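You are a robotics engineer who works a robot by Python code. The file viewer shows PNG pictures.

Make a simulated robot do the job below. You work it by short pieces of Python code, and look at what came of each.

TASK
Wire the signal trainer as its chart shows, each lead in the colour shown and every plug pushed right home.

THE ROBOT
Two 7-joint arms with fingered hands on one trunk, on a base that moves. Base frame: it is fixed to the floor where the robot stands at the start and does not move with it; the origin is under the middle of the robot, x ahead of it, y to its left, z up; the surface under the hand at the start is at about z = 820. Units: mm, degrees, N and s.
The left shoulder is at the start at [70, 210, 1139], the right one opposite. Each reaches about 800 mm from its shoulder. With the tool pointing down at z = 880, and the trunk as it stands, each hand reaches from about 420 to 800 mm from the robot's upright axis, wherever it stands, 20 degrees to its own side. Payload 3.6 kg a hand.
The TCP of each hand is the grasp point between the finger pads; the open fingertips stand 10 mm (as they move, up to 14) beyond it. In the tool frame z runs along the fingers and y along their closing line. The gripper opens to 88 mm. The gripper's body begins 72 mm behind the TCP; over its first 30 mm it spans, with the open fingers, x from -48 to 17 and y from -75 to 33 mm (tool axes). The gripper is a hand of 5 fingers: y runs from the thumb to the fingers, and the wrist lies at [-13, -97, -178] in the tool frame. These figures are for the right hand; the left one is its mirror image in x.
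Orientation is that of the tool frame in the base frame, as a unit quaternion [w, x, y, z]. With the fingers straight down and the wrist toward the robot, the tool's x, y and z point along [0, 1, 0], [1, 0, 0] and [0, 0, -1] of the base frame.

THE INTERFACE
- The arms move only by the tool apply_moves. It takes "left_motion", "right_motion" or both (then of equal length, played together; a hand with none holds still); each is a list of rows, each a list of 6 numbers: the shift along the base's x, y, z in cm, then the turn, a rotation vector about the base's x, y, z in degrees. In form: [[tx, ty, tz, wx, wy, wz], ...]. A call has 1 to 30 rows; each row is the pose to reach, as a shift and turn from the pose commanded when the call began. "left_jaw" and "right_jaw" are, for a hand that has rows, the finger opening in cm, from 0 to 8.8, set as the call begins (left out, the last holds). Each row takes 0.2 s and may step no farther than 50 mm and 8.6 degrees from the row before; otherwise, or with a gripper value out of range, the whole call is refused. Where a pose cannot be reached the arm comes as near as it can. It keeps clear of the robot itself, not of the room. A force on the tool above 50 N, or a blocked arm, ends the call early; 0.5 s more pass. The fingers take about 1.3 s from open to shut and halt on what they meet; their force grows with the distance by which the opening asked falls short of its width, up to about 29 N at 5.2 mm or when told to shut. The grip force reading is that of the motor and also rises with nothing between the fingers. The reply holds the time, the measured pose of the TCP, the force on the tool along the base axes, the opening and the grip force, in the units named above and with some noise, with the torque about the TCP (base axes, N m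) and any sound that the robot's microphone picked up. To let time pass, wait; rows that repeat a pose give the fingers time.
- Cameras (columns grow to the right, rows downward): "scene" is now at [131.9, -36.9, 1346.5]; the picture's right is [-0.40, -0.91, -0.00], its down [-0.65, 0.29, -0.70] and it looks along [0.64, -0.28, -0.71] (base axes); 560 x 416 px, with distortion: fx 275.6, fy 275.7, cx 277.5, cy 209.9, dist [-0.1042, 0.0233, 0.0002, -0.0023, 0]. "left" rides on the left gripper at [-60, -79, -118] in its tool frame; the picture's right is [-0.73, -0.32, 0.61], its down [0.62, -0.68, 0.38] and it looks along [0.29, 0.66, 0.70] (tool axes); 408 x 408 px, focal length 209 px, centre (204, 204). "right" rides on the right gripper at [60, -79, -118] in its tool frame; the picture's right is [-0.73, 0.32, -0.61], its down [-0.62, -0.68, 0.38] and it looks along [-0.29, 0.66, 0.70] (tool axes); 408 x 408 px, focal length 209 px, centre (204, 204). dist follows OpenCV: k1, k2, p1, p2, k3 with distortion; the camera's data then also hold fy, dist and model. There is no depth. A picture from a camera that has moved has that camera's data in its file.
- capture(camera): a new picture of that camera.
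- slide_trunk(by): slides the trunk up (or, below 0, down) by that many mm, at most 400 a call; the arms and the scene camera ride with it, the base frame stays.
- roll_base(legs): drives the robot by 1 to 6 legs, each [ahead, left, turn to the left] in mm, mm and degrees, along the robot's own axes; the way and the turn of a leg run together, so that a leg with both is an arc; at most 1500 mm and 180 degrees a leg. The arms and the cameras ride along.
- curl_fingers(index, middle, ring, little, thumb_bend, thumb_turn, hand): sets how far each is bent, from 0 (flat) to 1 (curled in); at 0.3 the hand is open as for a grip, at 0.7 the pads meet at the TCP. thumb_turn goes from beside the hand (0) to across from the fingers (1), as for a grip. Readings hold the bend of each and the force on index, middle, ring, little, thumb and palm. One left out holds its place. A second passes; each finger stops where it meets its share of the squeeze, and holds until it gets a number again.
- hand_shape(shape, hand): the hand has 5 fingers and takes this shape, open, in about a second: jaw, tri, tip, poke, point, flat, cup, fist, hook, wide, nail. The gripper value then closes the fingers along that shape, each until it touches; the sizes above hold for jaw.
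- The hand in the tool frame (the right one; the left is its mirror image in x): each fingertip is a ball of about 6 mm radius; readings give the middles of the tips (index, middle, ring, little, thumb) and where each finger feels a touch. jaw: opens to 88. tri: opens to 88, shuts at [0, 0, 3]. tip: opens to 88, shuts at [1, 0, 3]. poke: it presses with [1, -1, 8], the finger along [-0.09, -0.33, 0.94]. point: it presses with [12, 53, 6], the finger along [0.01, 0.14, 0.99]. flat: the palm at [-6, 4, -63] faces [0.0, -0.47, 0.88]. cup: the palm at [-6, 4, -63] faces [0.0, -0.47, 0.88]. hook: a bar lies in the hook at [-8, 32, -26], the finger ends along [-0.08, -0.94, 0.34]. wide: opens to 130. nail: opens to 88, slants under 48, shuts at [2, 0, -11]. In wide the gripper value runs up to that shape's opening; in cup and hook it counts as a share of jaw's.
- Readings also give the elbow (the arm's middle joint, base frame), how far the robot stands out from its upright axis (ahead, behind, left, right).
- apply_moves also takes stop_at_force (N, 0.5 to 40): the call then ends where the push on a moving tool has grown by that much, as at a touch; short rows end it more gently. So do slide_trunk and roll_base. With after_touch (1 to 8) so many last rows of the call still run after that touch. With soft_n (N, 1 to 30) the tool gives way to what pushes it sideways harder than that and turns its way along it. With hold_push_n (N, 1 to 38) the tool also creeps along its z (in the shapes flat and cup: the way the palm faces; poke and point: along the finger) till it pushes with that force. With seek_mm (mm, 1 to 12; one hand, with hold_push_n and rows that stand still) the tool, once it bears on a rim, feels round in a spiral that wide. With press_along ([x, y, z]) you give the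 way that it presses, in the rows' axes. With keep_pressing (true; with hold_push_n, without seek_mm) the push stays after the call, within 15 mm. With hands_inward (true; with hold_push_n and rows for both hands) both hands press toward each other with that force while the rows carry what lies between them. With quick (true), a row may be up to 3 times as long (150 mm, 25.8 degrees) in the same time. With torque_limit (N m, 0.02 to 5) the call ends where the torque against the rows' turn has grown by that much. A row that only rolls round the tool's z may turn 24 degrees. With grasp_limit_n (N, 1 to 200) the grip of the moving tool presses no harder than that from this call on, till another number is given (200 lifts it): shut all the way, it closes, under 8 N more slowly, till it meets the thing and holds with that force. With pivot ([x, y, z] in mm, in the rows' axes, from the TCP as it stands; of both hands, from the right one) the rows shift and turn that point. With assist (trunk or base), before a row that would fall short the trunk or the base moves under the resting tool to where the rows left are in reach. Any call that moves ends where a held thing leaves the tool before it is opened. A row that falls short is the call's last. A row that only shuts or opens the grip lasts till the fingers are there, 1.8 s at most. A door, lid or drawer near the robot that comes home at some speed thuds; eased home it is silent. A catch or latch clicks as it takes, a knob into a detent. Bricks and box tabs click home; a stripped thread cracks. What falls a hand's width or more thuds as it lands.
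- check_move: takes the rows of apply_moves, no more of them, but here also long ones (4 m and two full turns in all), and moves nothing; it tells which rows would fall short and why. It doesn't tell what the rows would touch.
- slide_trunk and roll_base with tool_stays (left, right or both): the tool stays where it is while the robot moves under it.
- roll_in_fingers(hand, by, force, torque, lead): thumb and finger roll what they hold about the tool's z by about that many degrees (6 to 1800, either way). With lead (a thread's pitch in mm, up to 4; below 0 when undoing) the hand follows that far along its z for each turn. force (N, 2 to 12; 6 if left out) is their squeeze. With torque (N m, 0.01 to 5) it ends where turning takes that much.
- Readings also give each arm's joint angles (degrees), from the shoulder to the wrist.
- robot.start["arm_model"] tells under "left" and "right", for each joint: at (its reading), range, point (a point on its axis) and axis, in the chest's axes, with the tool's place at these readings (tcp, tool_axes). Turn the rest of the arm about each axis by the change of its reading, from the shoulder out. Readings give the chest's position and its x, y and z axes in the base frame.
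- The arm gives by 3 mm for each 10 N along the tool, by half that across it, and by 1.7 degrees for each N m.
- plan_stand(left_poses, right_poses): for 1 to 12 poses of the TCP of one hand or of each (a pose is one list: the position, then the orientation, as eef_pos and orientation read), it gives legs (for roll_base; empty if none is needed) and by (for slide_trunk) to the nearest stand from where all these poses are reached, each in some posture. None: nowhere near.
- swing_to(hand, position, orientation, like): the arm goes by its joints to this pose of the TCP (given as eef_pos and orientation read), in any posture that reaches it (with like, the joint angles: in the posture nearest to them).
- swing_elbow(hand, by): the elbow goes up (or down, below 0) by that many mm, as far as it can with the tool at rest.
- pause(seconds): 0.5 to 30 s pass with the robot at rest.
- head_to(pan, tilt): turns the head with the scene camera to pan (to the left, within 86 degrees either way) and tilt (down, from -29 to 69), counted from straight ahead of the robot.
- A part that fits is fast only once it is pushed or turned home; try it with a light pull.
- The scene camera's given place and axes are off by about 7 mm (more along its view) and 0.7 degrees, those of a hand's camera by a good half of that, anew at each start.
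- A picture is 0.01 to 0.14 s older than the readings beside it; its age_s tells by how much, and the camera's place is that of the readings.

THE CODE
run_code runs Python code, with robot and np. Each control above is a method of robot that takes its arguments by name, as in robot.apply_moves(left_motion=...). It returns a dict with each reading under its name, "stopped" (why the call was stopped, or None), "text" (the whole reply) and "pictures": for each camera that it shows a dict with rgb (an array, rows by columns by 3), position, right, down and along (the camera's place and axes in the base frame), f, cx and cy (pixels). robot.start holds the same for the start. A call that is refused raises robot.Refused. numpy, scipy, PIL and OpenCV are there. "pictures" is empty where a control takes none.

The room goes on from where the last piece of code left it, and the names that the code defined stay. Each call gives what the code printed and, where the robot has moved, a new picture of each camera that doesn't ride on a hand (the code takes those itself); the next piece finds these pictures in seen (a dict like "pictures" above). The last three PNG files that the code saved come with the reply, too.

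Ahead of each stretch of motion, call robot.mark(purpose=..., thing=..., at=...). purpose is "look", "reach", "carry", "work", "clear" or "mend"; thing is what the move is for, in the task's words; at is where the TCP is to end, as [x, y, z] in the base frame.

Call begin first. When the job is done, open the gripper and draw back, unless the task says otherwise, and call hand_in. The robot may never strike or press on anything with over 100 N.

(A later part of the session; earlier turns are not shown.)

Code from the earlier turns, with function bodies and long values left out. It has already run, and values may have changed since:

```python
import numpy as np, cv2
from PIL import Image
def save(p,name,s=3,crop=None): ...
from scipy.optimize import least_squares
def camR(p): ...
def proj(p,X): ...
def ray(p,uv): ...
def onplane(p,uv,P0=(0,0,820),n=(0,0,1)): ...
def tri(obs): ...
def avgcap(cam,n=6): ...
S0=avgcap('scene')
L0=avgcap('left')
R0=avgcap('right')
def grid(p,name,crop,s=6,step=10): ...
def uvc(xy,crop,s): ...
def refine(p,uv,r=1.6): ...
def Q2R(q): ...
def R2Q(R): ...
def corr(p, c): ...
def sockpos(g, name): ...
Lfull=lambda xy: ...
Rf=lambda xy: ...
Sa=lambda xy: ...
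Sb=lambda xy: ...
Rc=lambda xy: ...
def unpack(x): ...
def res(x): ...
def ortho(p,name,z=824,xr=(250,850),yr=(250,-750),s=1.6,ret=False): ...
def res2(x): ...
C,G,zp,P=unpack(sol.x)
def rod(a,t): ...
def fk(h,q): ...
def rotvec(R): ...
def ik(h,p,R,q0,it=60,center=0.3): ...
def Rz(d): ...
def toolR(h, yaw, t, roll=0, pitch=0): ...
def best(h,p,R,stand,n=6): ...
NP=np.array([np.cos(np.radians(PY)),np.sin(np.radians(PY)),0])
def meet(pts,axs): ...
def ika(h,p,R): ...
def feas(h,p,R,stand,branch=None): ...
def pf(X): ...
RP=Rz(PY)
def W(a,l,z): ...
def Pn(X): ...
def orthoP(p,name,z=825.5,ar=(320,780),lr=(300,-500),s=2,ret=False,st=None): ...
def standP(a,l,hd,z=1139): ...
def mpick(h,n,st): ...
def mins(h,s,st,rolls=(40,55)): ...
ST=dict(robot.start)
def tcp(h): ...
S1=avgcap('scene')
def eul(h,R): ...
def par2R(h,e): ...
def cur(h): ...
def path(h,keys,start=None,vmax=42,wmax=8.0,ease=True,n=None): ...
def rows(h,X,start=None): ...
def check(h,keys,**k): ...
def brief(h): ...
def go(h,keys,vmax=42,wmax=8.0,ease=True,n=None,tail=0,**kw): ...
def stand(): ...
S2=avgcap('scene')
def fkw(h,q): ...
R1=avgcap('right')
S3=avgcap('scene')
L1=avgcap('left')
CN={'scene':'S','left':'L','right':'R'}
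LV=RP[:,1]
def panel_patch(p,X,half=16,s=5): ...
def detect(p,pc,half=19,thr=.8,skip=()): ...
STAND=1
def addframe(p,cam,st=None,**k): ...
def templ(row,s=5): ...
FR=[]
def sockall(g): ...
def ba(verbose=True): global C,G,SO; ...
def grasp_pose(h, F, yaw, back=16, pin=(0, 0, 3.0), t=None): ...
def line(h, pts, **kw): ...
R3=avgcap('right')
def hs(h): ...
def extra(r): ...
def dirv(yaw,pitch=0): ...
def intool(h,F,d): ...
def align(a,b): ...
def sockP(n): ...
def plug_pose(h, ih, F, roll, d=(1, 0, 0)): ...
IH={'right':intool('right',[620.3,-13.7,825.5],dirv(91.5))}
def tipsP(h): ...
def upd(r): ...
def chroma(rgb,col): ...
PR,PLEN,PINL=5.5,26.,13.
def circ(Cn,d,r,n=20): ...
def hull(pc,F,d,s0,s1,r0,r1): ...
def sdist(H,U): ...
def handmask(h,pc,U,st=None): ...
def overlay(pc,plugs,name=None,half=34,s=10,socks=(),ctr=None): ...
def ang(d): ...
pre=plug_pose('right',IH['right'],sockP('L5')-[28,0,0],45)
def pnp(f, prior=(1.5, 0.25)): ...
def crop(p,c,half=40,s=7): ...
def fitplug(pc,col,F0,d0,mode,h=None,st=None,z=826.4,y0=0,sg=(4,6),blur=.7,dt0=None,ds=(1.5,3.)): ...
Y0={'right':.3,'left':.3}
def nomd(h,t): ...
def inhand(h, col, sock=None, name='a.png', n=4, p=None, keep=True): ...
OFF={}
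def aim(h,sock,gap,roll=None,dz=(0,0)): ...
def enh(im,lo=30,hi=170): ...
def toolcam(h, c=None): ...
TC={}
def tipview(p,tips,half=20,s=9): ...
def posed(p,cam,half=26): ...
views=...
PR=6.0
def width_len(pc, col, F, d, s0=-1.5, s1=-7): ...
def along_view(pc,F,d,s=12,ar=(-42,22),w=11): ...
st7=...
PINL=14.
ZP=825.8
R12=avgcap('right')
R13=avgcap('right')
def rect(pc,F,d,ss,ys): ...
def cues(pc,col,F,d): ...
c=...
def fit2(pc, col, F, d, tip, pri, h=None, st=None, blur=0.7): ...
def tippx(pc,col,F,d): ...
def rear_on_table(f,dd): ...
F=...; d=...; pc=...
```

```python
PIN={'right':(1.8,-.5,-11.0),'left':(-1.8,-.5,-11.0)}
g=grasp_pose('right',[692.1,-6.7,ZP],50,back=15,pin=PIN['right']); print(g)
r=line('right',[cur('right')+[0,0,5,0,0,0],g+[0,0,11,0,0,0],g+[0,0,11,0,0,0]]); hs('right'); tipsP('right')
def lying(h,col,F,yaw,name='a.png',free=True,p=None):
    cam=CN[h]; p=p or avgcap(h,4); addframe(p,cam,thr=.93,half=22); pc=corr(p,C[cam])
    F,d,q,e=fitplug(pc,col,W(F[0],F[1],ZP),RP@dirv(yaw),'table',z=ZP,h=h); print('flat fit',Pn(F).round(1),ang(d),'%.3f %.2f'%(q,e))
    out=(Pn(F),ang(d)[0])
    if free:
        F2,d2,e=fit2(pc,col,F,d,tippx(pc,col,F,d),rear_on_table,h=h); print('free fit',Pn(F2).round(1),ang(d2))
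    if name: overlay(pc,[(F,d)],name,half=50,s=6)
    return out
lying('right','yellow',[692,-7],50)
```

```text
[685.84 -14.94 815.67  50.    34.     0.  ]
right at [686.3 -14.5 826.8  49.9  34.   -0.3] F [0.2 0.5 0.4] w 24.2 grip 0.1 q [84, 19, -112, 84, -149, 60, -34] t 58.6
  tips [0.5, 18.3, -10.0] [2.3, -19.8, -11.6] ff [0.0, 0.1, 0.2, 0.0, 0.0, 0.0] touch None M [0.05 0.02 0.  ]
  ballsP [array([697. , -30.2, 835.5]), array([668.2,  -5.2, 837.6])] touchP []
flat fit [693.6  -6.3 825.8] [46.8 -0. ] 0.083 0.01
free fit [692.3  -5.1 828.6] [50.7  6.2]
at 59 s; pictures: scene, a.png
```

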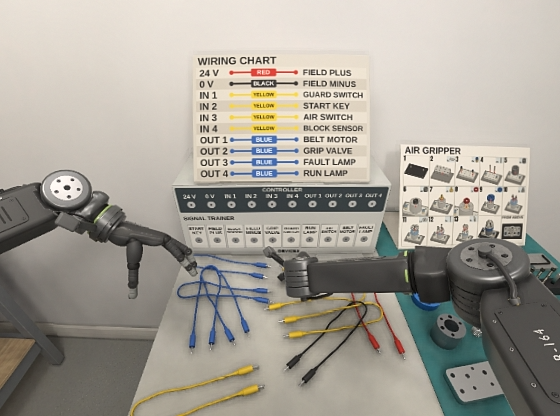

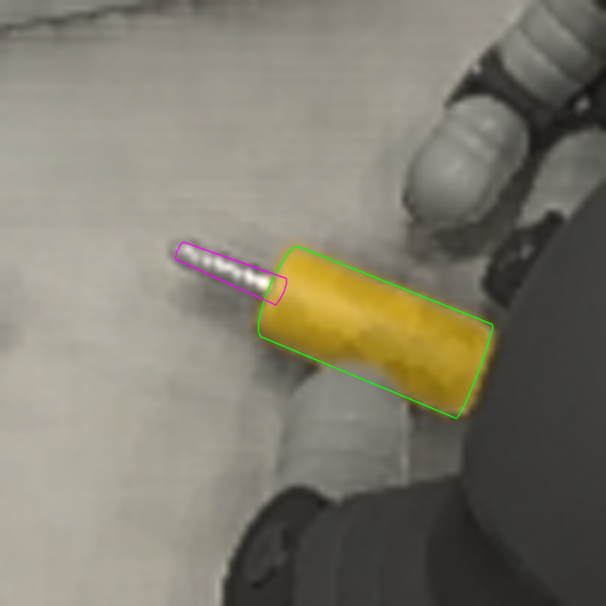

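```python
def boxview(S,pose,h,hw=(10,10),al=(-26,2),s=9,half=40):
    sc=corr(S,C['S']); t=toolcam(h); p,R=pose; Rc=camR(t)
    Pts=np.array([p+R@(t['position']+Rc.T@np.array([x*hw[0],y*hw[1],z])) for x in(-1,1) for y in(-1,1) for z in al]); uv=proj(sc,Pts); c=uv.mean(0).round().astype(int)
    im=enh(crop(S,c,half,s),10,160).copy(); q=((uv-c+half+.5)*s).astype(int)
    for i in range(8):
        for b in(1,2,4):
            if i&b==0: cv2.line(im,tuple(q[i].tolist()),tuple(q[i|b].tolist()),(255,0,0),1)
    return im
Image.fromarray(np.hstack([boxview(S0,(np.array([411.1,-21.9,1164.1]),Q2R([0,.706,.708,0])),'left',s=6),boxview(S1,(np.array([435.6,-121.3,1164.2]),Q2R([-.001,.796,.605,0])),'left',s=6),boxview(S3,(np.array([572.6,-218.1,924.0]),Q2R([-.178,.77,.562,.244])),'right',s=12,half=20)])).save('a.png')
print('box top',Pn(onplane(corr(S2,C['S']),[(280,185.5)],sockpos(G,'L5'),NP)))
```

```text
box top [[ 753.66    1.16 1044.82]]
at 59 s; pictures: a.png
```

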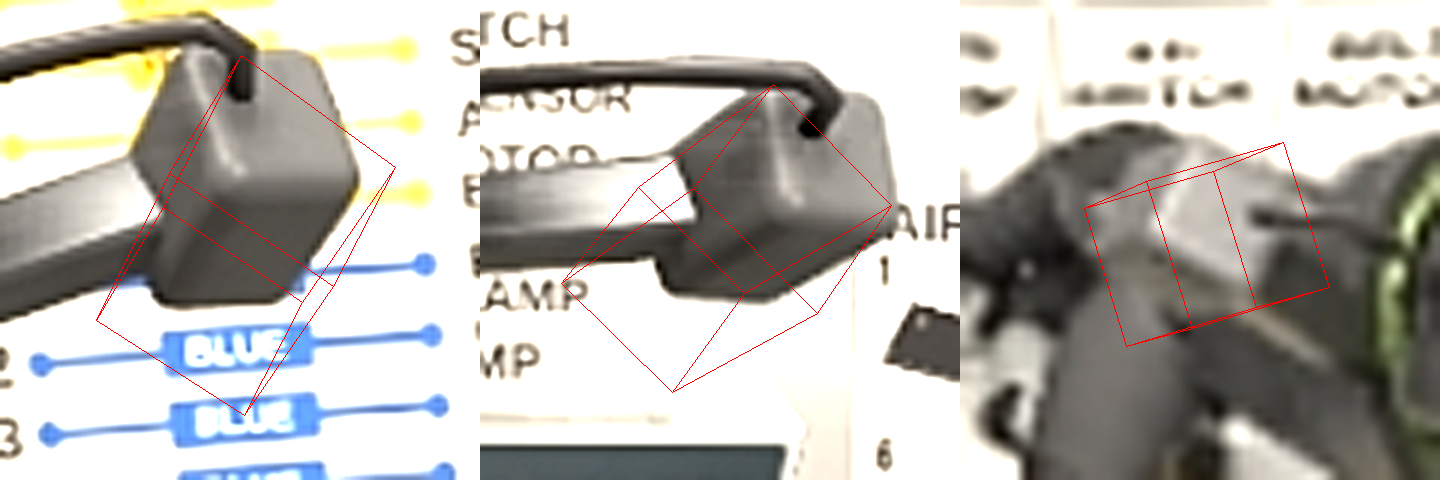

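```python
PIN={'right':(1.8,-2.3,-11.0),'left':(-1.8,-2.3,-11.0)}
def grip(h,F,yaw,back=15,t=None,push=2.5,lim=5):
    g=grasp_pose(h,[F[0],F[1],828.0],yaw,back=back,pin=PIN[h],t=t); c=cur(h); dz=c[2]-g[2]
    pts=[g+[0,0,z,0,0,0] for z in(dz*.7,dz*.35,min(2,dz*.15),.5,0) ]
    line(h,pts); tipsP(h)
    r=line(h,[cur(h)]*3,hold_push_n=push,press_along=[0,0,-1],jaw=0,grasp_limit_n=lim); hs(h); tipsP(h); return r
grip('right',[692.3,-5.1],50.5,back=16,t=37)
c=cur('right'); robot.mark(purpose='carry',thing='yellow lead to GUARD SWITCH',at=list(W(*pre[:3])))
r=line('right',[c+[0,0,dz,0,0,0] for dz in(4,11,19,24)],grasp_limit_n=10); hs('right'); tipsP('right')
def held(h,col,ih=None,p=None,name='a.png',tipmm=None,ws=(.6,6.)):
    cam=CN[h]; p=p or avgcap(h,6); pc=corr(p,C[cam]); pp,R=tcp(h); T=np.array(ST[h+'_fingertips']); pm=(T[0]+T[4])/2
    ih=ih or (pm+15*nomd(h,32),nomd(h,32))
    F,d,q,e=fitplug(pc,col,pp+R@ih[0],R@ih[1],'hand',h,y0=Y0[h],dt0=ih[1])
    tp_=tippx(pc,col,F,d) if tipmm is None else proj(pc,F+tipmm*d)[0]
    def pri(f,dd):
        ft,dt=R.T@(f-pp),R.T@dd; q=ft+((pm-ft)@dt)*dt
        return [(q[1]-pm[1]-Y0[h])/ws[0]*4,np.degrees(dt[1])/ws[1]]
    F,d,e=fit2(pc,col,F,d,tp_,pri,h=h); IH[h]=intool(h,Pn(F),Pn(d)); ft,dt=IH[h]; q_=ft+((pm-ft)@dt)*dt
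    print('in tool',ft.round(1),'tilt %.1f yaw %.1f'%(np.degrees(np.arctan2(dt[2],abs(dt[0]))),np.degrees(np.arcsin(dt[1]))),'back %.1f'%((ft-pm)@dt),'axis-pinch',(q_-pm).round(1),'edge %.2f'%e,'cam',(camR(pc)@(F-pc['position'])).round(1))
    if name: Image.fromarray(along_view(pc,F,d,12)).save(name)
    return p
R14=held('right','yellow')
```

```text
right at [688.1 -13.7 819.7  50.6  36.9   0.2] F [0.9 0.6 2.2] w 24.2 grip 0.1 q [82, 20, -112, 84, -153, 57, -32] t 60.0
  ballsP [array([698.7, -29.7, 827.9]), array([669.6,  -5.1, 830.4])] touchP []
right at [687.9 -13.9 819.4  50.6  36.9   0.2] F [-0.2  0.1  2. ] w 5.3 grip 2.8 q [82, 20, -112, 84, -153, 57, -32] t 61.7
  tips [2.5, 7.2, -10.0] [2.2, -13.3, -10.6] ff [3.8, 0.1, 0.1, 0.2, 3.8, 0.0] touch [[3.1, 2.9, -9.9], None, None, None, [0.4, -7.9, -10.0]] M [-0.06  0.02 -0.02]
  ballsP [array([691. , -21.6, 828.9]), array([674.8,  -9. , 829.3])] touchP [array([688. , -18.4, 829.2]), array([678.2, -13.3, 827.7])]
right at [686.4 -14.8 840.9  50.5  36.9   0.1] F [-0.7 -0.2  0.3] w 4.7 grip 4.6 q [84, 22, -111, 86, -151, 59, -33] t 63.0
  tips [2.5, 7.2, -10.0] [1.6, -12.8, -11.2] ff [4.6, 0.0, 0.1, 0.0, 4.2, 0.0] touch [[2.3, 2.6, -8.4], None, None, None, [0.5, -8.2, -9.3]] M [0.01 0.   0.  ]
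  ballsP [array([689.4, -22.5, 850.4]), array([673.1, -10.9, 850.8])] touchP [array([686.4, -18.9, 849. ]), array([676.8, -13.6, 848.7])]
in tool [17.5 -3.2 -0.5] tilt 30.0 yaw -2.3 back 18.4 axis-pinch [-0.5  0.3  0.9] edge -0.38 cam [-21.2  17.  145. ]
at 63 s; pictures: scene, a.png
```

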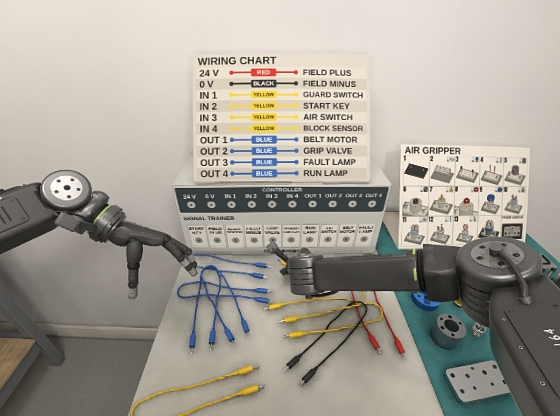

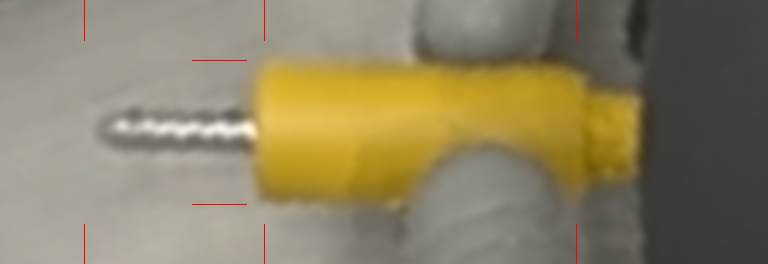

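```python
pre=plug_pose('right',IH['right'],sockP('L5')-[23,0,0],45); print(pre)
keys=[[700,-20,857,22,34,24],pre]
r=go('right',keys,vmax=14,wmax=7); hs('right')
def sight(h,col,sock,name='a.png',p=None,refit=True):
    # where the socket is, in the frame in which the held plug is known
    cam=CN[h]; new=p is None; p=p or avgcap(h,6); pc=corr(p,C[cam]); pp,R=tcp(h); F,d=pp+R@IH[h][0],R@IH[h][1]
    det=detect(p,pc,half=24,thr=.9); off=np.zeros(3); f=dict(p={a:b for a,b in p.items() if a!='rgb'},cam=cam,st=STAND,d=det)
    if len(det)>=2:
        if new: FR.append(f)
        x,er=pnp(f); pf_=corr(p,C[cam]+x); X=sockpos(G,sock); off=pc['position']+camR(pc).T@(camR(pf_)@(X-pf_['position']))-X
    OFF[h]=Pn(off)
    if refit:
        # the plug may only shift in the picture's plane and turn about the pinch line
        F0,d0=F,d; v=(F-pc['position']); v/=np.linalg.norm(v); y=R[:,1]
        def pri(f,dd): return [(f-18*dd-F0+18*d0)@v/.05,np.degrees((dd-d0)@y)/.1]
        F,d,e=fit2(pc,col,F,d,None,pri,h=h); ch=np.degrees(np.arccos(min(1,d@d0))); print('moved in hand',(R.T@(F-F0)).round(1),'%.1f deg'%ch,end=' '); IH[h]=intool(h,Pn(F),Pn(d))
    print('sockets',list(det),'off',OFF[h].round(1),'dir',ang(d)); print('   tip-socket',(Pn(F+PINL*d-off)-sockP(sock)).round(1),' face-socket',(Pn(F-off)-sockP(sock)).round(1))
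    if name: overlay(pc,[(F,d)],name,half=40,s=8,socks=[sockpos(G,sock)+off],ctr=proj(pc,F+2*d)[0])
    return p
R15=sight('right','yellow','L5')
Image.fromarray(np.hstack([crop(R14,(178,232),34,10),crop(R15,(178,232),34,10)])).save('b.png')
```

```text
[715.63 -23.06 866.29  -3.23  27.67  44.87]
right at [716.9 -23.3 867.6  -3.2  27.9  45. ] F [-0.7  0.  -0.1] w 3.4 grip 4.5 q [79, 18, -89, 67, -114, 67, -15] t 65.7
  tips [2.7, 7.0, -8.8] [0.6, -12.4, -11.8] ff [5.6, 0.1, 0.1, 0.1, 5.0, 0.0] touch [[1.8, 3.5, -8.5], None, None, None, [0.4, -7.8, -9.2]] M [-0.    0.01  0.02]
moved in hand [-1.8 -0.2 -0.2] 0.8 deg sockets ['L3', 'L4', 'L5', 'L6', 'L7'] off [-1.3 -0.1  0.4] dir [ 0.5 -0.4]
   tip-socket [-8.   0.6  0.4]  face-socket [-22.    0.4   0.5]
at 66 s; pictures: scene, a.png, b.png
```

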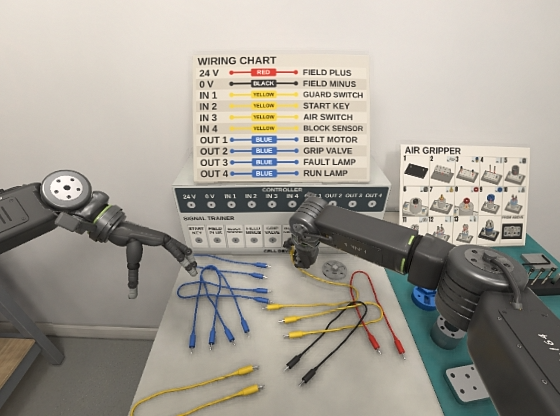

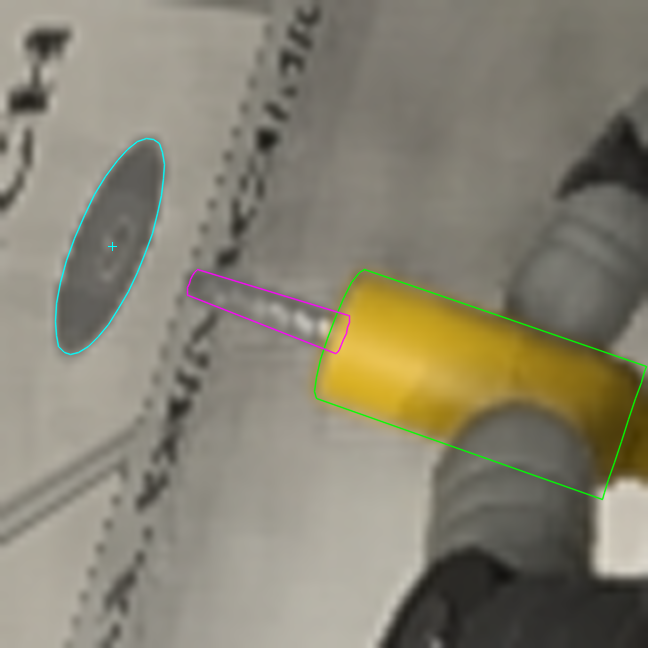

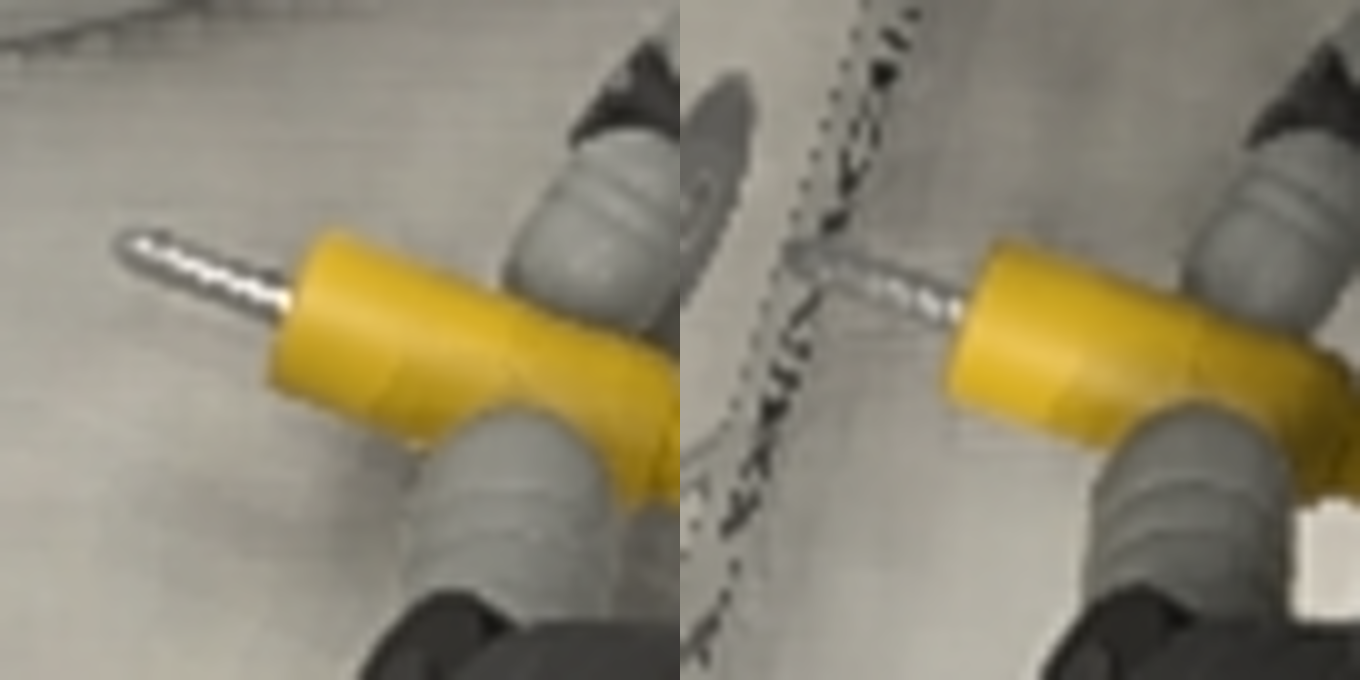

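```python
for h in('right','left'):
    pp,R=tcp(h)
    for i in range(3):
        p=robot.capture(camera=h)['pictures'][h]; print(h,p['position'],R.T@(p['position']-pp),(R.T@p['along']).round(4),(R.T@p['right']).round(4),p['age_s'])
for h,p,pp,q in(('left',L0,[411.1,-21.9,1164.1],[0,.706,.708,0]),('right',R0,[423.6,-379.2,1168.5],[0,.707,.707,.001]),('right',R1,[572.6,-218.1,924.0],[-.178,.77,.562,.244]),('right',R3,[588.1,-198.5,830.3],[-.18,.761,.576,.239]),('left',L1,[524.6,60.7,1010.9],[.039,.946,.119,-.298])):
    R=Q2R(q); print(h,R.T@(p['position']-pp),(R.T@p['along']).tolist(),(R.T@p['right']).tolist())
print(robot.capture(camera='right')['text'])
```

```text
right [ 669.8 -250.2 1016.4] [  59.56  -78.34 -117.9 ] [-0.29  0.66  0.69] [-0.72  0.32 -0.61] 0.043
right [ 669.8 -250.2 1016.4] [  59.56  -78.34 -117.9 ] [-0.29  0.66  0.69] [-0.72  0.32 -0.61] 0.043
right [ 669.8 -250.2 1016.4] [  59.56  -78.34 -117.9 ] [-0.29  0.66  0.69] [-0.72  0.32 -0.61] 0.043
left [ 522.1  143.4 1139.5] [ -60.95  -80.28 -115.96] [0.29 0.66 0.69] [-0.73 -0.32  0.61] 0.036
left [ 522.1  143.4 1139.5] [ -60.95  -80.28 -115.96] [0.29 0.66 0.69] [-0.73 -0.32  0.61] 0.036
left [ 522.1  143.4 1139.5] [ -60.95  -80.28 -115.96] [0.29 0.66 0.69] [-0.73 -0.32  0.61] 0.036
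left [ -58.28  -79.47 -117.3 ] [0.2902414092227669, 0.6574236795038512, 0.6953] [-0.7246876218865661, -0.3235513261978593, 0.6084]
right [  59.07  -77.93 -117.43] [-0.2907860796099626, 0.6550139203900376, 0.6974165684871146] [-0.7254417479661379, 0.32445825203386214, -0.6070683758811404]
right [  59.96  -79.14 -117.65] [-0.29014319115488163, 0.6565488401582458, 0.6962352828701835] [-0.7277741738702596, 0.32103169034085227, -0.6060118692272922]
right [  59.74  -79.5  -118.27] [-0.2918001373425907, 0.6565533840854523, 0.6954839133242304] [-0.7259838403547316, 0.32142279127324774, -0.6080264655374052]
left [ -58.54  -79.68 -115.67] [0.28957482874759116, 0.6582306033007739, 0.6949500999597761] [-0.72776638429781, -0.32028867222599117, 0.6064303639576467]
taken
at 66 s; pictures: none, as the robot has not moved
```

```python
for h,sg in(('right',1),('left',-1)):
    al=np.array([-.2905*sg,.6567,.696]); ri=np.array([-.7262,.3222*sg,-.6072*sg]); dn=np.cross(al,ri)
    TC[h]=dict(position=np.array([59.8*sg,-79,-117.7]),right=ri,down=dn,along=al,f=208.7,cx=204.,cy=204.)
def tied(h,p):
    # the picture, with its camera placed by the tool's reading
    pp,R=tcp(h); t=TC[h]; q=dict(p); q['position']=pp+R@t['position']
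    for k in('right','down','along'): q[k]=R@t[k]
    return q
def held(h,col,ih=None,p=None,name='a.png',tipmm=None,ws=(.6,6.)):
    cam=CN[h]; p=p or avgcap(h,6); pc=corr(tied(h,p),C[cam]); pp,R=tcp(h); T=np.array(ST[h+'_fingertips']); pm=(T[0]+T[4])/2
    ih=ih or (pm+15*nomd(h,32),nomd(h,32))
    F,d,q,e=fitplug(pc,col,pp+R@ih[0],R@ih[1],'hand',h,y0=Y0[h],dt0=ih[1])
    tp_=tippx(pc,col,F,d) if tipmm is None else proj(pc,F+tipmm*d)[0]
    def pri(f,dd):
        ft,dt=R.T@(f-pp),R.T@dd; q=ft+((pm-ft)@dt)*dt
        return [(q[1]-pm[1]-Y0[h])/ws[0]*4,np.degrees(dt[1])/ws[1]]
    F,d,e=fit2(pc,col,F,d,tp_,pri,h=h); IH[h]=intool(h,Pn(F),Pn(d)); ft,dt=IH[h]; q_=ft+((pm-ft)@dt)*dt
    print('in tool',ft.round(1),'tilt %.1f yaw %.1f'%(np.degrees(np.arctan2(dt[2],abs(dt[0]))),np.degrees(np.arcsin(dt[1]))),'back %.1f'%((ft-pm)@dt),'axis-pinch',(q_-pm).round(1),'edge %.2f'%e,'cam',(camR(pc)@(F-pc['position'])).round(1))
    if name: Image.fromarray(along_view(pc,F,d,12)).save(name)
    return p
def sight(h,col,sock,name='a.png',p=None,refit=True):
    cam=CN[h]; new=p is None; p=p or avgcap(h,6); pt=tied(h,p); pc=corr(pt,C[cam]); pp,R=tcp(h); F,d=pp+R@IH[h][0],R@IH[h][1]
    det=detect(p,pc,half=24,thr=.88); off=np.zeros(3); f=dict(p={a:b for a,b in pt.items() if a!='rgb'},cam=cam,st=STAND,d=det)
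    if len(det)>=2:
        if new: FR.append(f)
        x,er=pnp(f); pf_=corr(pt,C[cam]+x); X=sockpos(G,sock); off=pc['position']+camR(pc).T@(camR(pf_)@(X-pf_['position']))-X
    OFF[h]=Pn(off)
    if refit:
        F0,d0=F,d; v=(F-pc['position']); v/=np.linalg.norm(v); y=R[:,1]
        def pri(f,dd): return [(f-16*dd-F0+16*d0)@v/.05,np.degrees((dd-d0)@y)/.1]
        F,d,e=fit2(pc,col,F,d,None,pri,h=h); ch=np.degrees(np.arccos(min(1,d@d0))); print('moved in hand',(R.T@(F-F0)).round(1),'%.1f deg'%ch,end=' '); IH[h]=intool(h,Pn(F),Pn(d))
    print('sockets',list(det),'off',OFF[h].round(1),'dir',ang(d)); print('   tip-socket',(Pn(F+PINL*d-off)-sockP(sock)).round(1),' face-socket',(Pn(F-off)-sockP(sock)).round(1))
    if name: overlay(pc,[(F,d)],name,half=40,s=8,socks=[sockpos(G,sock)+off],ctr=proj(pc,F+2*d)[0])
    return p
held('right','yellow',p=R14,name=None); sight('right','yellow','L5',p=R15,name=None)
robot.mark(purpose='work',thing='yellow plug into GUARD SWITCH',at=list(W(*aim('right','L5',0)[:3])))
pts=[aim('right','L5',gp) for gp in (19.5,17.5,16.3,15.3,14.5,13.7,12.9,12.1,11.3,10.5,9.7,9)]
print(cur('right'),pts[0])
r=line('right',pts,stop_at_force=3); hs('right')
R16=sight('right','yellow','L5')
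def closeup(p,h,sock,name='b.png'):
    pc=corr(tied(h,p),C[CN[h]]); X=sockpos(G,sock)+RP@OFF[h]; c=proj(pc,X)[0]; ci=c.round().astype(int)+[5 if h=='right' else -5,0]
    im=enh(crop(p,ci,20,14),20,200).copy()
    for dz,cl in((0,(255,0,0)),(3,(0,160,255)),(-3,(0,160,255))):
        for sl in(-1,1):
            q=((proj(pc,[X+[0,0,dz]+sl*4*LV,X+[0,0,dz]+sl*9*LV])-ci+20+.5)*14).astype(int); cv2.line(im,tuple(q[0].tolist()),tuple(q[1].tolist()),cl,1,cv2.LINE_AA)
    Image.fromarray(im).save(name)
closeup(R16,'right','L5')
```

```text
in tool [16.2 -3.4  0.3] tilt 28.5 yaw -3.2 back 17.9 axis-pinch [-1.1  0.3  2.1] edge -0.28 cam [-21.6  17.2 146.8]
moved in hand [-0.3 -0.4  0.4] 1.0 deg sockets ['L3', 'L4', 'L5', 'L6', 'L7'] off [-0.7  0.8  1. ] dir [0.3 1.1]
   tip-socket [-7.7  0.8 -0.4]  face-socket [-21.7   0.8  -0.7]
[716.93 -23.32 867.6   -3.17  27.86  44.96] [719.02 -24.03 868.53  -4.5   26.36  44.75]
STOPPED: stopped in row 12 (right hand): the force on the tool changed by as much as was asked; the commanded pose now lies on the row's line, as far along as the tool got
right at [727.7 -22.7 867.2  -4.3  26.2  44.9] F [-3.4 -1.3 -2.5] w 3.4 grip 8.6 q [80, 15, -88, 61, -112, 67, -19] t 69.0
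  tips [4.8, 7.4, -8.8] [2.1, -11.6, -11.6] ff [10.4, 0.1, 0.0, 0.0, 7.7, 0.1] touch [[5.8, 2.4, -6.2], None, None, None, [2.0, -8.6, -8.5]] M [ 0.03  0.04 -0.05]
moved in hand [ 0.3  0.5 -0.3] 0.1 deg sockets ['L3', 'L4', 'L7'] off [-1.7  1.4 -1. ] dir [0.2 0. ]
   tip-socket [4.3 0.1 0.6]  face-socket [-9.7  0.   0.6]
at 69 s; pictures: scene, a.png, b.png
```

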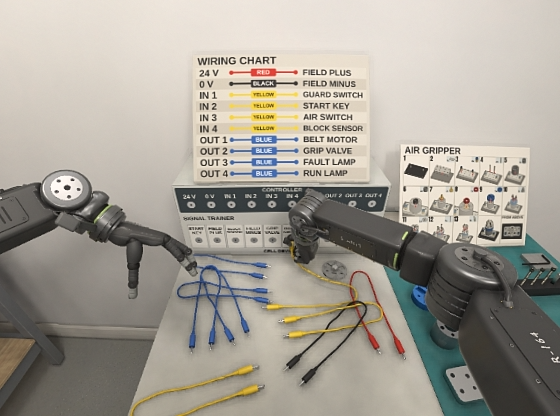

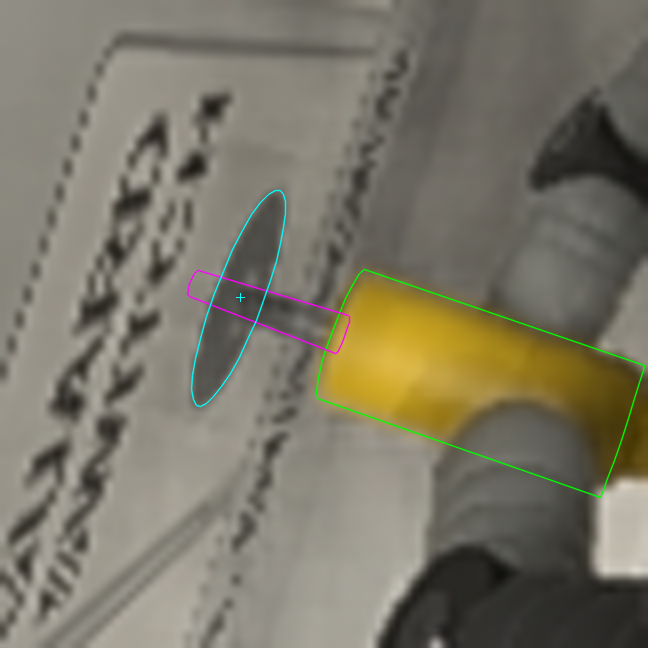

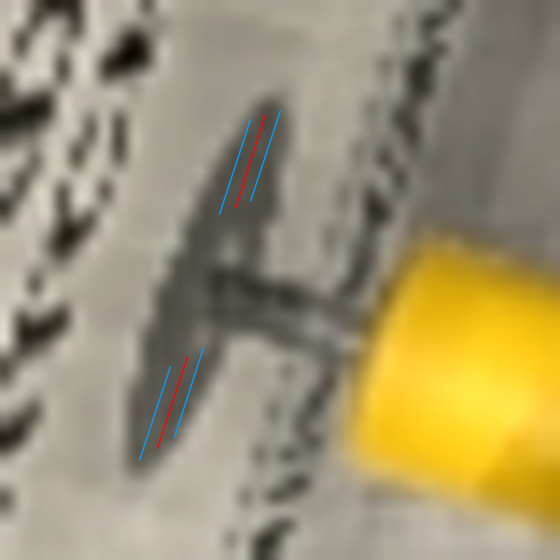

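```python
def push(h,dist,step=1.2,tilt=None,side=(0,0),**kw):
    c=cur(h); R0=par2R(h,c[3:]); T=np.array(ST[h+'_fingertips']); pm=(T[0]+T[4])/2; P0=c[:3]+Pn(R0@pm); n=int(np.ceil(abs(dist)/step)); pts=[]
    for i in range(1,n+1):
        u=i/n; w=min(1,2*u); e=c[3:].copy()
        if tilt is not None: e[1]+=(tilt-c[4])*w
        pts.append(np.r_[P0+[dist*u,side[0]*w,side[1]*w]-Pn(par2R(h,e)@pm),e])
    return line(h,pts,**kw)
r=push('right',12,tilt=29,side=(-.2,-.6),stop_at_force=12,grasp_limit_n=20); hs('right'); extra(r)
R17=sight('right','yellow','L5'); closeup(R17,'right','L5')
```

```text
right at [737.8 -23.4 867.3  -4.3  28.9  44.9] F [-11.    0.7  -0.3] w 2.8 grip 20.3 q [80, 14, -89, 58, -114, 66, -18] t 71.4
  tips [3.0, 7.1, -8.9] [-0.8, -10.7, -10.8] ff [19.4, 0.0, 0.0, 0.0, 18.9, 0.0] touch [[0.8, 4.0, -6.6], None, None, None, [0.3, -7.1, -8.8]] M [ 0.02 -0.06 -0.04]
moved in hand [-3.2  0.2 -0.5] 2.1 deg sockets ['L3', 'L4', 'L6', 'L7'] off [-0.4  1.  -0.5] dir [-0.2  0.4]
   tip-socket [ 9.7  0.  -0.2]  face-socket [-4.3  0.1 -0.3]
at 71 s; pictures: scene, a.png, b.png
```

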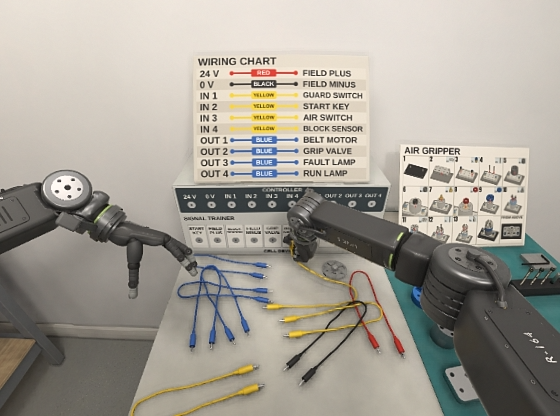

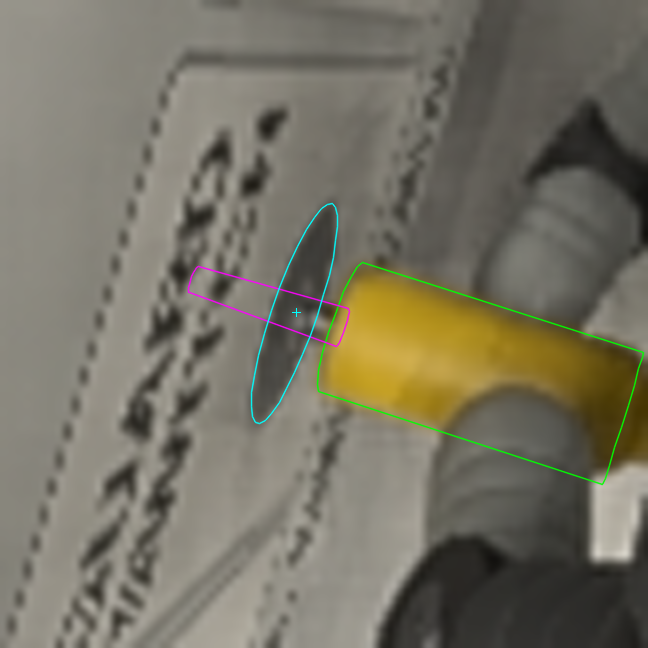

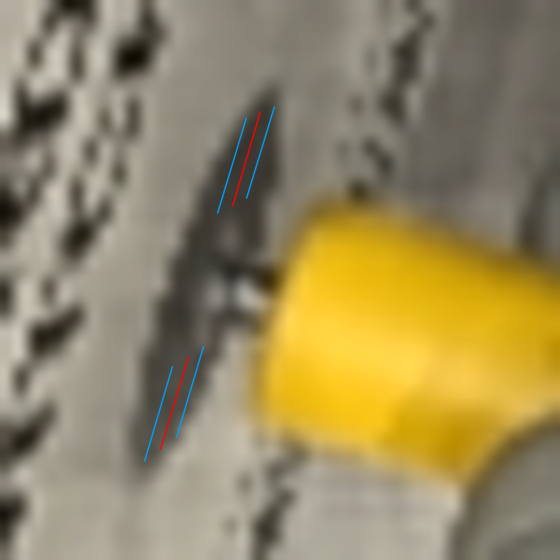

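```python
r=push('right',7,step=1.0,stop_at_force=12,grasp_limit_n=26); hs('right'); extra(r)
R18=sight('right','yellow','L5'); closeup(R18,'right','L5')
```

```text
right at [742.  -23.6 867.7  -4.1  29.   44.7] F [-18.1   0.5   0.1] w 2.2 grip 26.0 q [80, 13, -89, 55, -113, 66, -19] t 73.2
  tips [3.0, 7.1, -8.9] [-0.4, -10.9, -11.6] ff [26.5, 0.1, 0.0, 0.0, 25.5, 0.0] touch [[1.1, 3.9, -6.1], None, None, None, [-0.5, -7.7, -8.1]] M [ 0.01 -0.07 -0.08]
  > heard: snap
moved in hand [-0.2  0.2 -0.4] 0.6 deg sockets ['L3', 'L4'] off [-1.2 -0.   0.3] dir [-0.5  0.9]
   tip-socket [14.4  0.6 -0.4]  face-socket [ 0.4  0.8 -0.7]
at 73 s; pictures: scene, a.png, b.png
```

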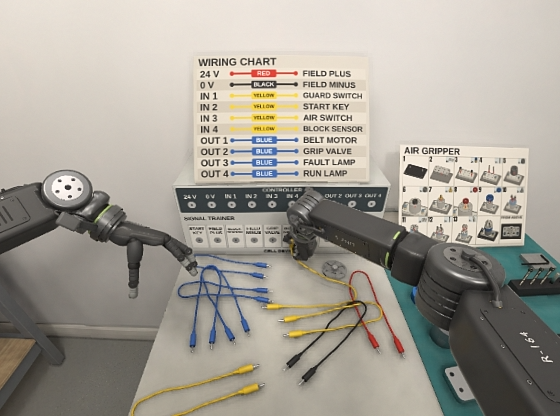

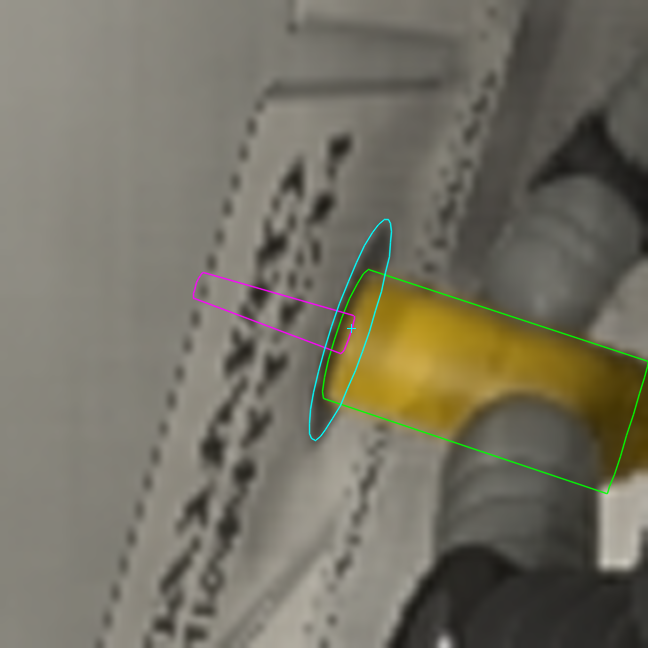

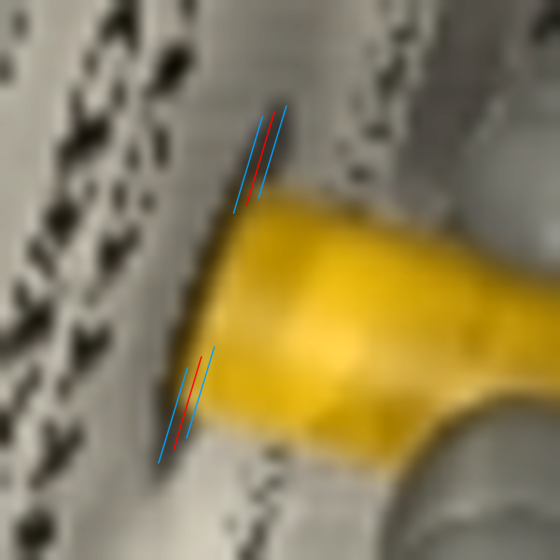

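```python
r=push('right',-7.5,step=2.5); hs('right'); extra(r)
R19=sight('right','yellow','L5',name=None)
tc=toolcam('right')
for nm,uv,x in(('thumb IP',(180.3,276.3),10),('thumb IP outer',(174,285),6),('index DIP',(212,196),8),('index PIP',(227,179),9)):
    print(nm,onplane(tc,[uv],(x,0,0),(1,0,0)))
```

```text
right at [741.1 -23.9 867.3  -4.2  29.2  44.7] F [-1.4  0.9  1.2] w 1.8 grip 14.1 q [80, 14, -89, 58, -114, 66, -18] t 74.4
  tips [3.0, 7.1, -8.9] [-0.8, -11.0, -11.6] ff [24.5, 0.0, 0.0, 0.0, 25.2, 0.0] touch [[1.2, 4.4, -6.2], None, None, None, [0.9, -6.4, -7.2]] M [-0.04 -0.    0.02]
moved in hand [ 1.  -0.2  0.4] 0.1 deg sockets ['L3', 'L4'] off [-1.  -0.1 -0.2] dir [-0.8  1.1]
   tip-socket [14.2  0.3 -0. ]  face-socket [ 0.2  0.5 -0.3]
thumb IP [[ 10.   -41.32 -28.46]]
thumb IP outer [[  6.   -42.42 -17.21]]
index DIP [[  8.    27.35 -18.86]]
index PIP [[  9.    36.56 -32.84]]
at 74 s; pictures: scene
```

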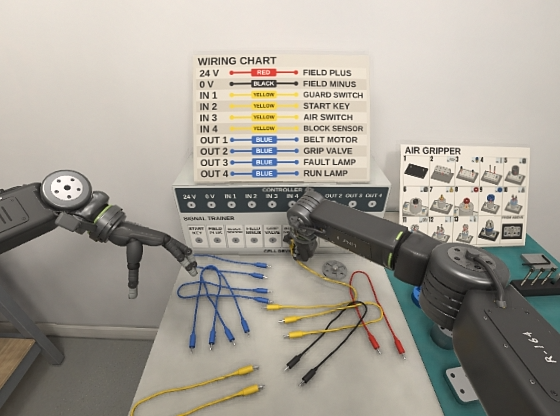

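```python
def release(h,nxt=None,jaw=2.4,**kw):
    c=cur(h); R=RP.T@par2R(h,c[3:]); up=-R[:,2]; up[0]=0; up/=np.linalg.norm(up)
    robot.mark(purpose='clear',thing='plug in its socket',at=list(W(*(c[:3]+30*up-[22,0,0]))))
    pts=[c-[.4,0,0,0,0,0]]*2+[np.r_[c[:3]+up*u-[b,0,0],c[3:]] for u,b in((3,1.5),(10,5),(20,12),(30,22))]
    r=line(h,pts,jaw=jaw); extra(r); return r
release('right')
g=grasp_pose('right',[707,-395,ZP],40,back=16,pin=PIN['right'])
robot.mark(purpose='reach',thing='yellow lead',at=list(W(*g[:3])))
keys=[[690,-130,935,15,34,25],[672,-330,925,38,34,3],g+[0,0,45,0,0,0]]
r=check('right',keys+[g])
if 'every row' in r['text']:
    go('right',keys,jaw=2.1)
    Rh=avgcap('right'); pc=posed(Rh,'R'); save(Rh,'a.png',2); orthoP(pc,'b.png',ZP+2,(650,770),(-350,-480),6)
```

```text
right at [718.2 -44.5 889.7  -4.2  29.1  44.9] F [-0.2 -0.7  0.6] w 24.5 grip 0.1 q [81, 22, -89, 71, -114, 69, -13] t 76.8
14 rows: every row is in reach
right fingertips at the last pose, as now bent (base frame): [[569.0, -595.0, 826.0], [539.0, -586.0, 845.0], [524.0, -589.0, 842.0], [514.0, -593.0, 841.0], [553.0, -562.0, 825.0]]
right at [ 700.  -404.6  861.4   39.8   34.1    0.1] F [ 0.6 -0.  -0.1] w 20.7 grip 0.0 q [88, 61, -112, 77, -133, 30, -68] t 80.1
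at 80 s; pictures: scene, a.png, b.png
```

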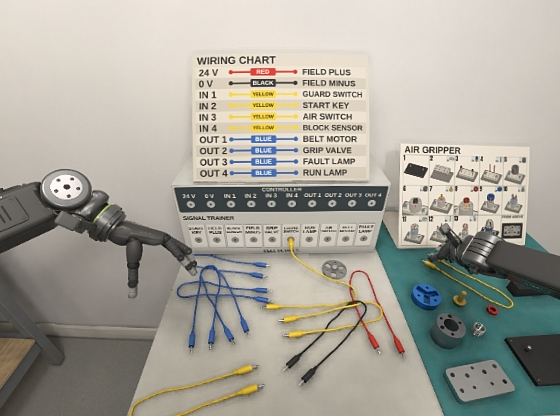

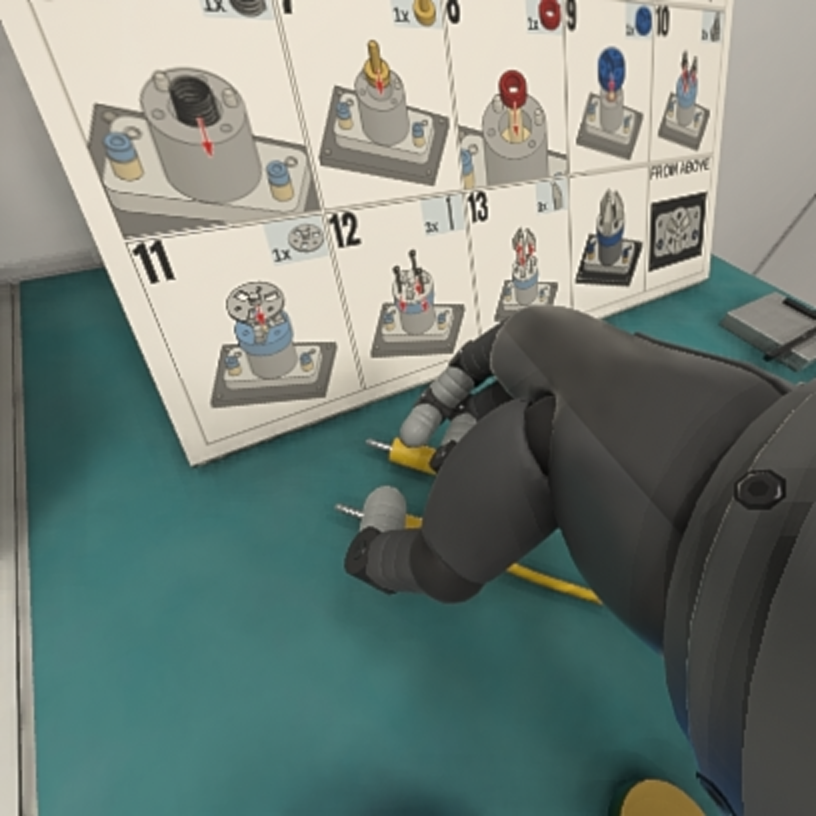

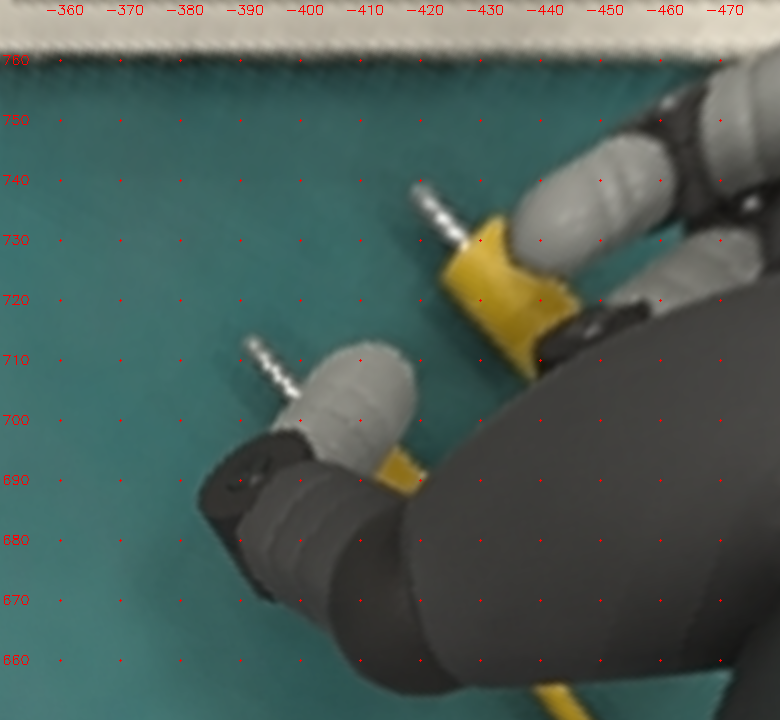

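```python
ba(False)
S2p=posed(S2,'S'); S0p=posed(S0,'S'); pc=corr(tied('right',Rh),C['R'])
for z in(825.8,827.8,829.8):
    for nm,F,y in(('H1',(702,-400),38),('H2',(728,-428),38)):
        o=[]
        for v in(S2p,S0p)+((pc,) if nm=='H2' else ()):
            F_,d,q,e=fitplug(v,'yellow',W(*F,z),RP@dirv(y),'table',z=z,h='right' if v is pc else None); o.append((Pn(F_)[:2].round(1),float(ang(d)[0]),(Pn(F_+14*d)[:2]).round(1)))
        print(z,nm,o)
```

```text
825.8 H1 [(array([ 704.2, -401.5]), 39.3, array([ 715. , -392.6])), (array([ 703.6, -401.7]), 40.9, array([ 714.2, -392.6]))]
825.8 H2 [(array([ 729.8, -429.3]), 38.8, array([ 740.8, -420.5])), (array([ 729.6, -429.2]), 39.5, array([ 740.4, -420.2])), (array([ 730.8, -427.1]), 42.6, array([ 741.1, -417.6]))]
827.8 H1 [(array([ 702.2, -400. ]), 39.3, array([ 713.1, -391.1])), (array([ 701.4, -400.2]), 41.3, array([ 711.9, -391. ]))]
827.8 H2 [(array([ 726.5, -428.3]), 40.4, array([ 737.2, -419.2])), (array([ 727.2, -427.6]), 39.6, array([ 738. , -418.7])), (array([ 729.6, -426.2]), 42.6, array([ 739.9, -416.7]))]
829.8 H1 [(array([ 700.4, -398.4]), 39.5, array([ 711.2, -389.5])), (array([ 699.3, -398.7]), 40.7, array([ 710. , -389.6]))]
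829.8 H2 [(array([ 724.6, -426.6]), 40.3, array([ 735.2, -417.5])), (array([ 724.7, -426.1]), 40.0, array([ 735.4, -417.1])), (array([ 728.4, -425.4]), 42.6, array([ 738.7, -415.9]))]
at 80 s; pictures: none, as the robot has not moved
```

```python
def grip(h,F,yaw,back=16,t=34,push=3.2,lim=5,zs=0):
    g=grasp_pose(h,[F[0],F[1],828.6+zs],yaw,back=back,pin=PIN[h],t=t); c=cur(h); dz=c[2]-g[2]
    keys=[g+[0,0,min(13,dz*.6),0,0,0],g]
    r=go(h,keys,vmax=9,wmax=5); tipsP(h)
    r=line(h,[np.r_[g[:2],cur(h)[2],g[3:]]]*2,hold_push_n=push,press_along=[0,0,-1]); hs(h); tipsP(h)
    r=line(h,[cur(h)]*2,hold_push_n=push,press_along=[0,0,-1],jaw=0,grasp_limit_n=lim); hs(h); tipsP(h); return r
def lift(h,lim=12,dz=(4,11,19,26)):
    c=cur(h); r=line(h,[c+[0,0,z,0,0,0] for z in dz],grasp_limit_n=lim); hs(h); return r
grip('right',[703.5,-400],38.5,zs=1)
if ST['right_width']>2:
    robot.mark(purpose='carry',thing='yellow lead to AIR SWITCH',at=list(W(*(sockP('L7')-[36,0,8]))))
    lift('right'); Rh2=held('right','yellow')
```

```text
right at [ 698.3 -407.3  818.5   38.8   34.2   -0. ] F [ 0.3 -0.1  1. ] w 20.7 grip 0.1 q [81, 58, -111, 73, -140, 27, -61] t 81.8
  ballsP [array([ 705.8, -421.9,  827.6]), array([ 684.4, -396.9,  828.4])] touchP []
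right at [ 694.3 -408.7  816.5   38.3   33.9   -0.3] F [-0.   0.1  2. ] w 21.0 grip 0.0 q [81, 59, -110, 74, -141, 28, -60] t 82.7
  tips [2.4, 16.0, -9.4] [2.0, -16.9, -10.6] ff [0.1, 0.6, 0.1, 0.1, 0.7, 0.0] touch [None, [-10.3, 1.4, -20.2], None, None, [-2.3, -20.9, -5.5]] M [-0.01  0.04  0.  ]
  ballsP [array([ 701.7, -423.2,  825.7]), array([ 680.5, -398. ,  826.3])] touchP [array([ 679.6, -422. ,  827.5]), array([ 677.5, -395.3,  819.7])]
right at [ 693.8 -409.4  815.6   38.3   33.8   -0.2] F [-1.   0.5  2.1] w 7.6 grip 3.0 q [81, 59, -110, 74, -141, 28, -60] t 84.5
  tips [4.2, 8.0, -9.9] [3.2, -12.8, -12.2] ff [3.9, 0.1, 0.1, 0.0, 5.5, 0.1] touch [[3.3, 4.0, -10.9], None, None, None, [2.1, -10.0, -10.1]] M [0.06 0.03 0.04]
  ballsP [array([ 697.2, -416.9,  826.2]), array([ 682.6, -401.9,  827.5])] touchP [array([ 693.7, -414.6,  826.5]), array([ 684.6, -404. ,  825.1])]
right at [ 694.  -409.1  841.1   38.3   33.9   -0.2] F [-0.3  0.4  0.5] w 5.8 grip 5.3 q [84, 61, -110, 77, -137, 30, -64] t 85.8
  tips [2.6, 7.1, -10.5] [2.1, -12.3, -12.8] ff [5.0, 0.0, 0.0, 0.0, 5.1, 0.0] touch [[2.9, 4.5, -10.6], None, None, None, [2.4, -8.2, -10.4]] M [-0.03  0.02 -0.07]
in tool [14.5 -1.2  1.6] tilt 43.3 yaw 3.5 back 18.0 axis-pinch [-0.9  0.3  0.9] edge 0.02 cam [-19.8  17.2 149. ]
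at 86 s; pictures: scene, a.png
```

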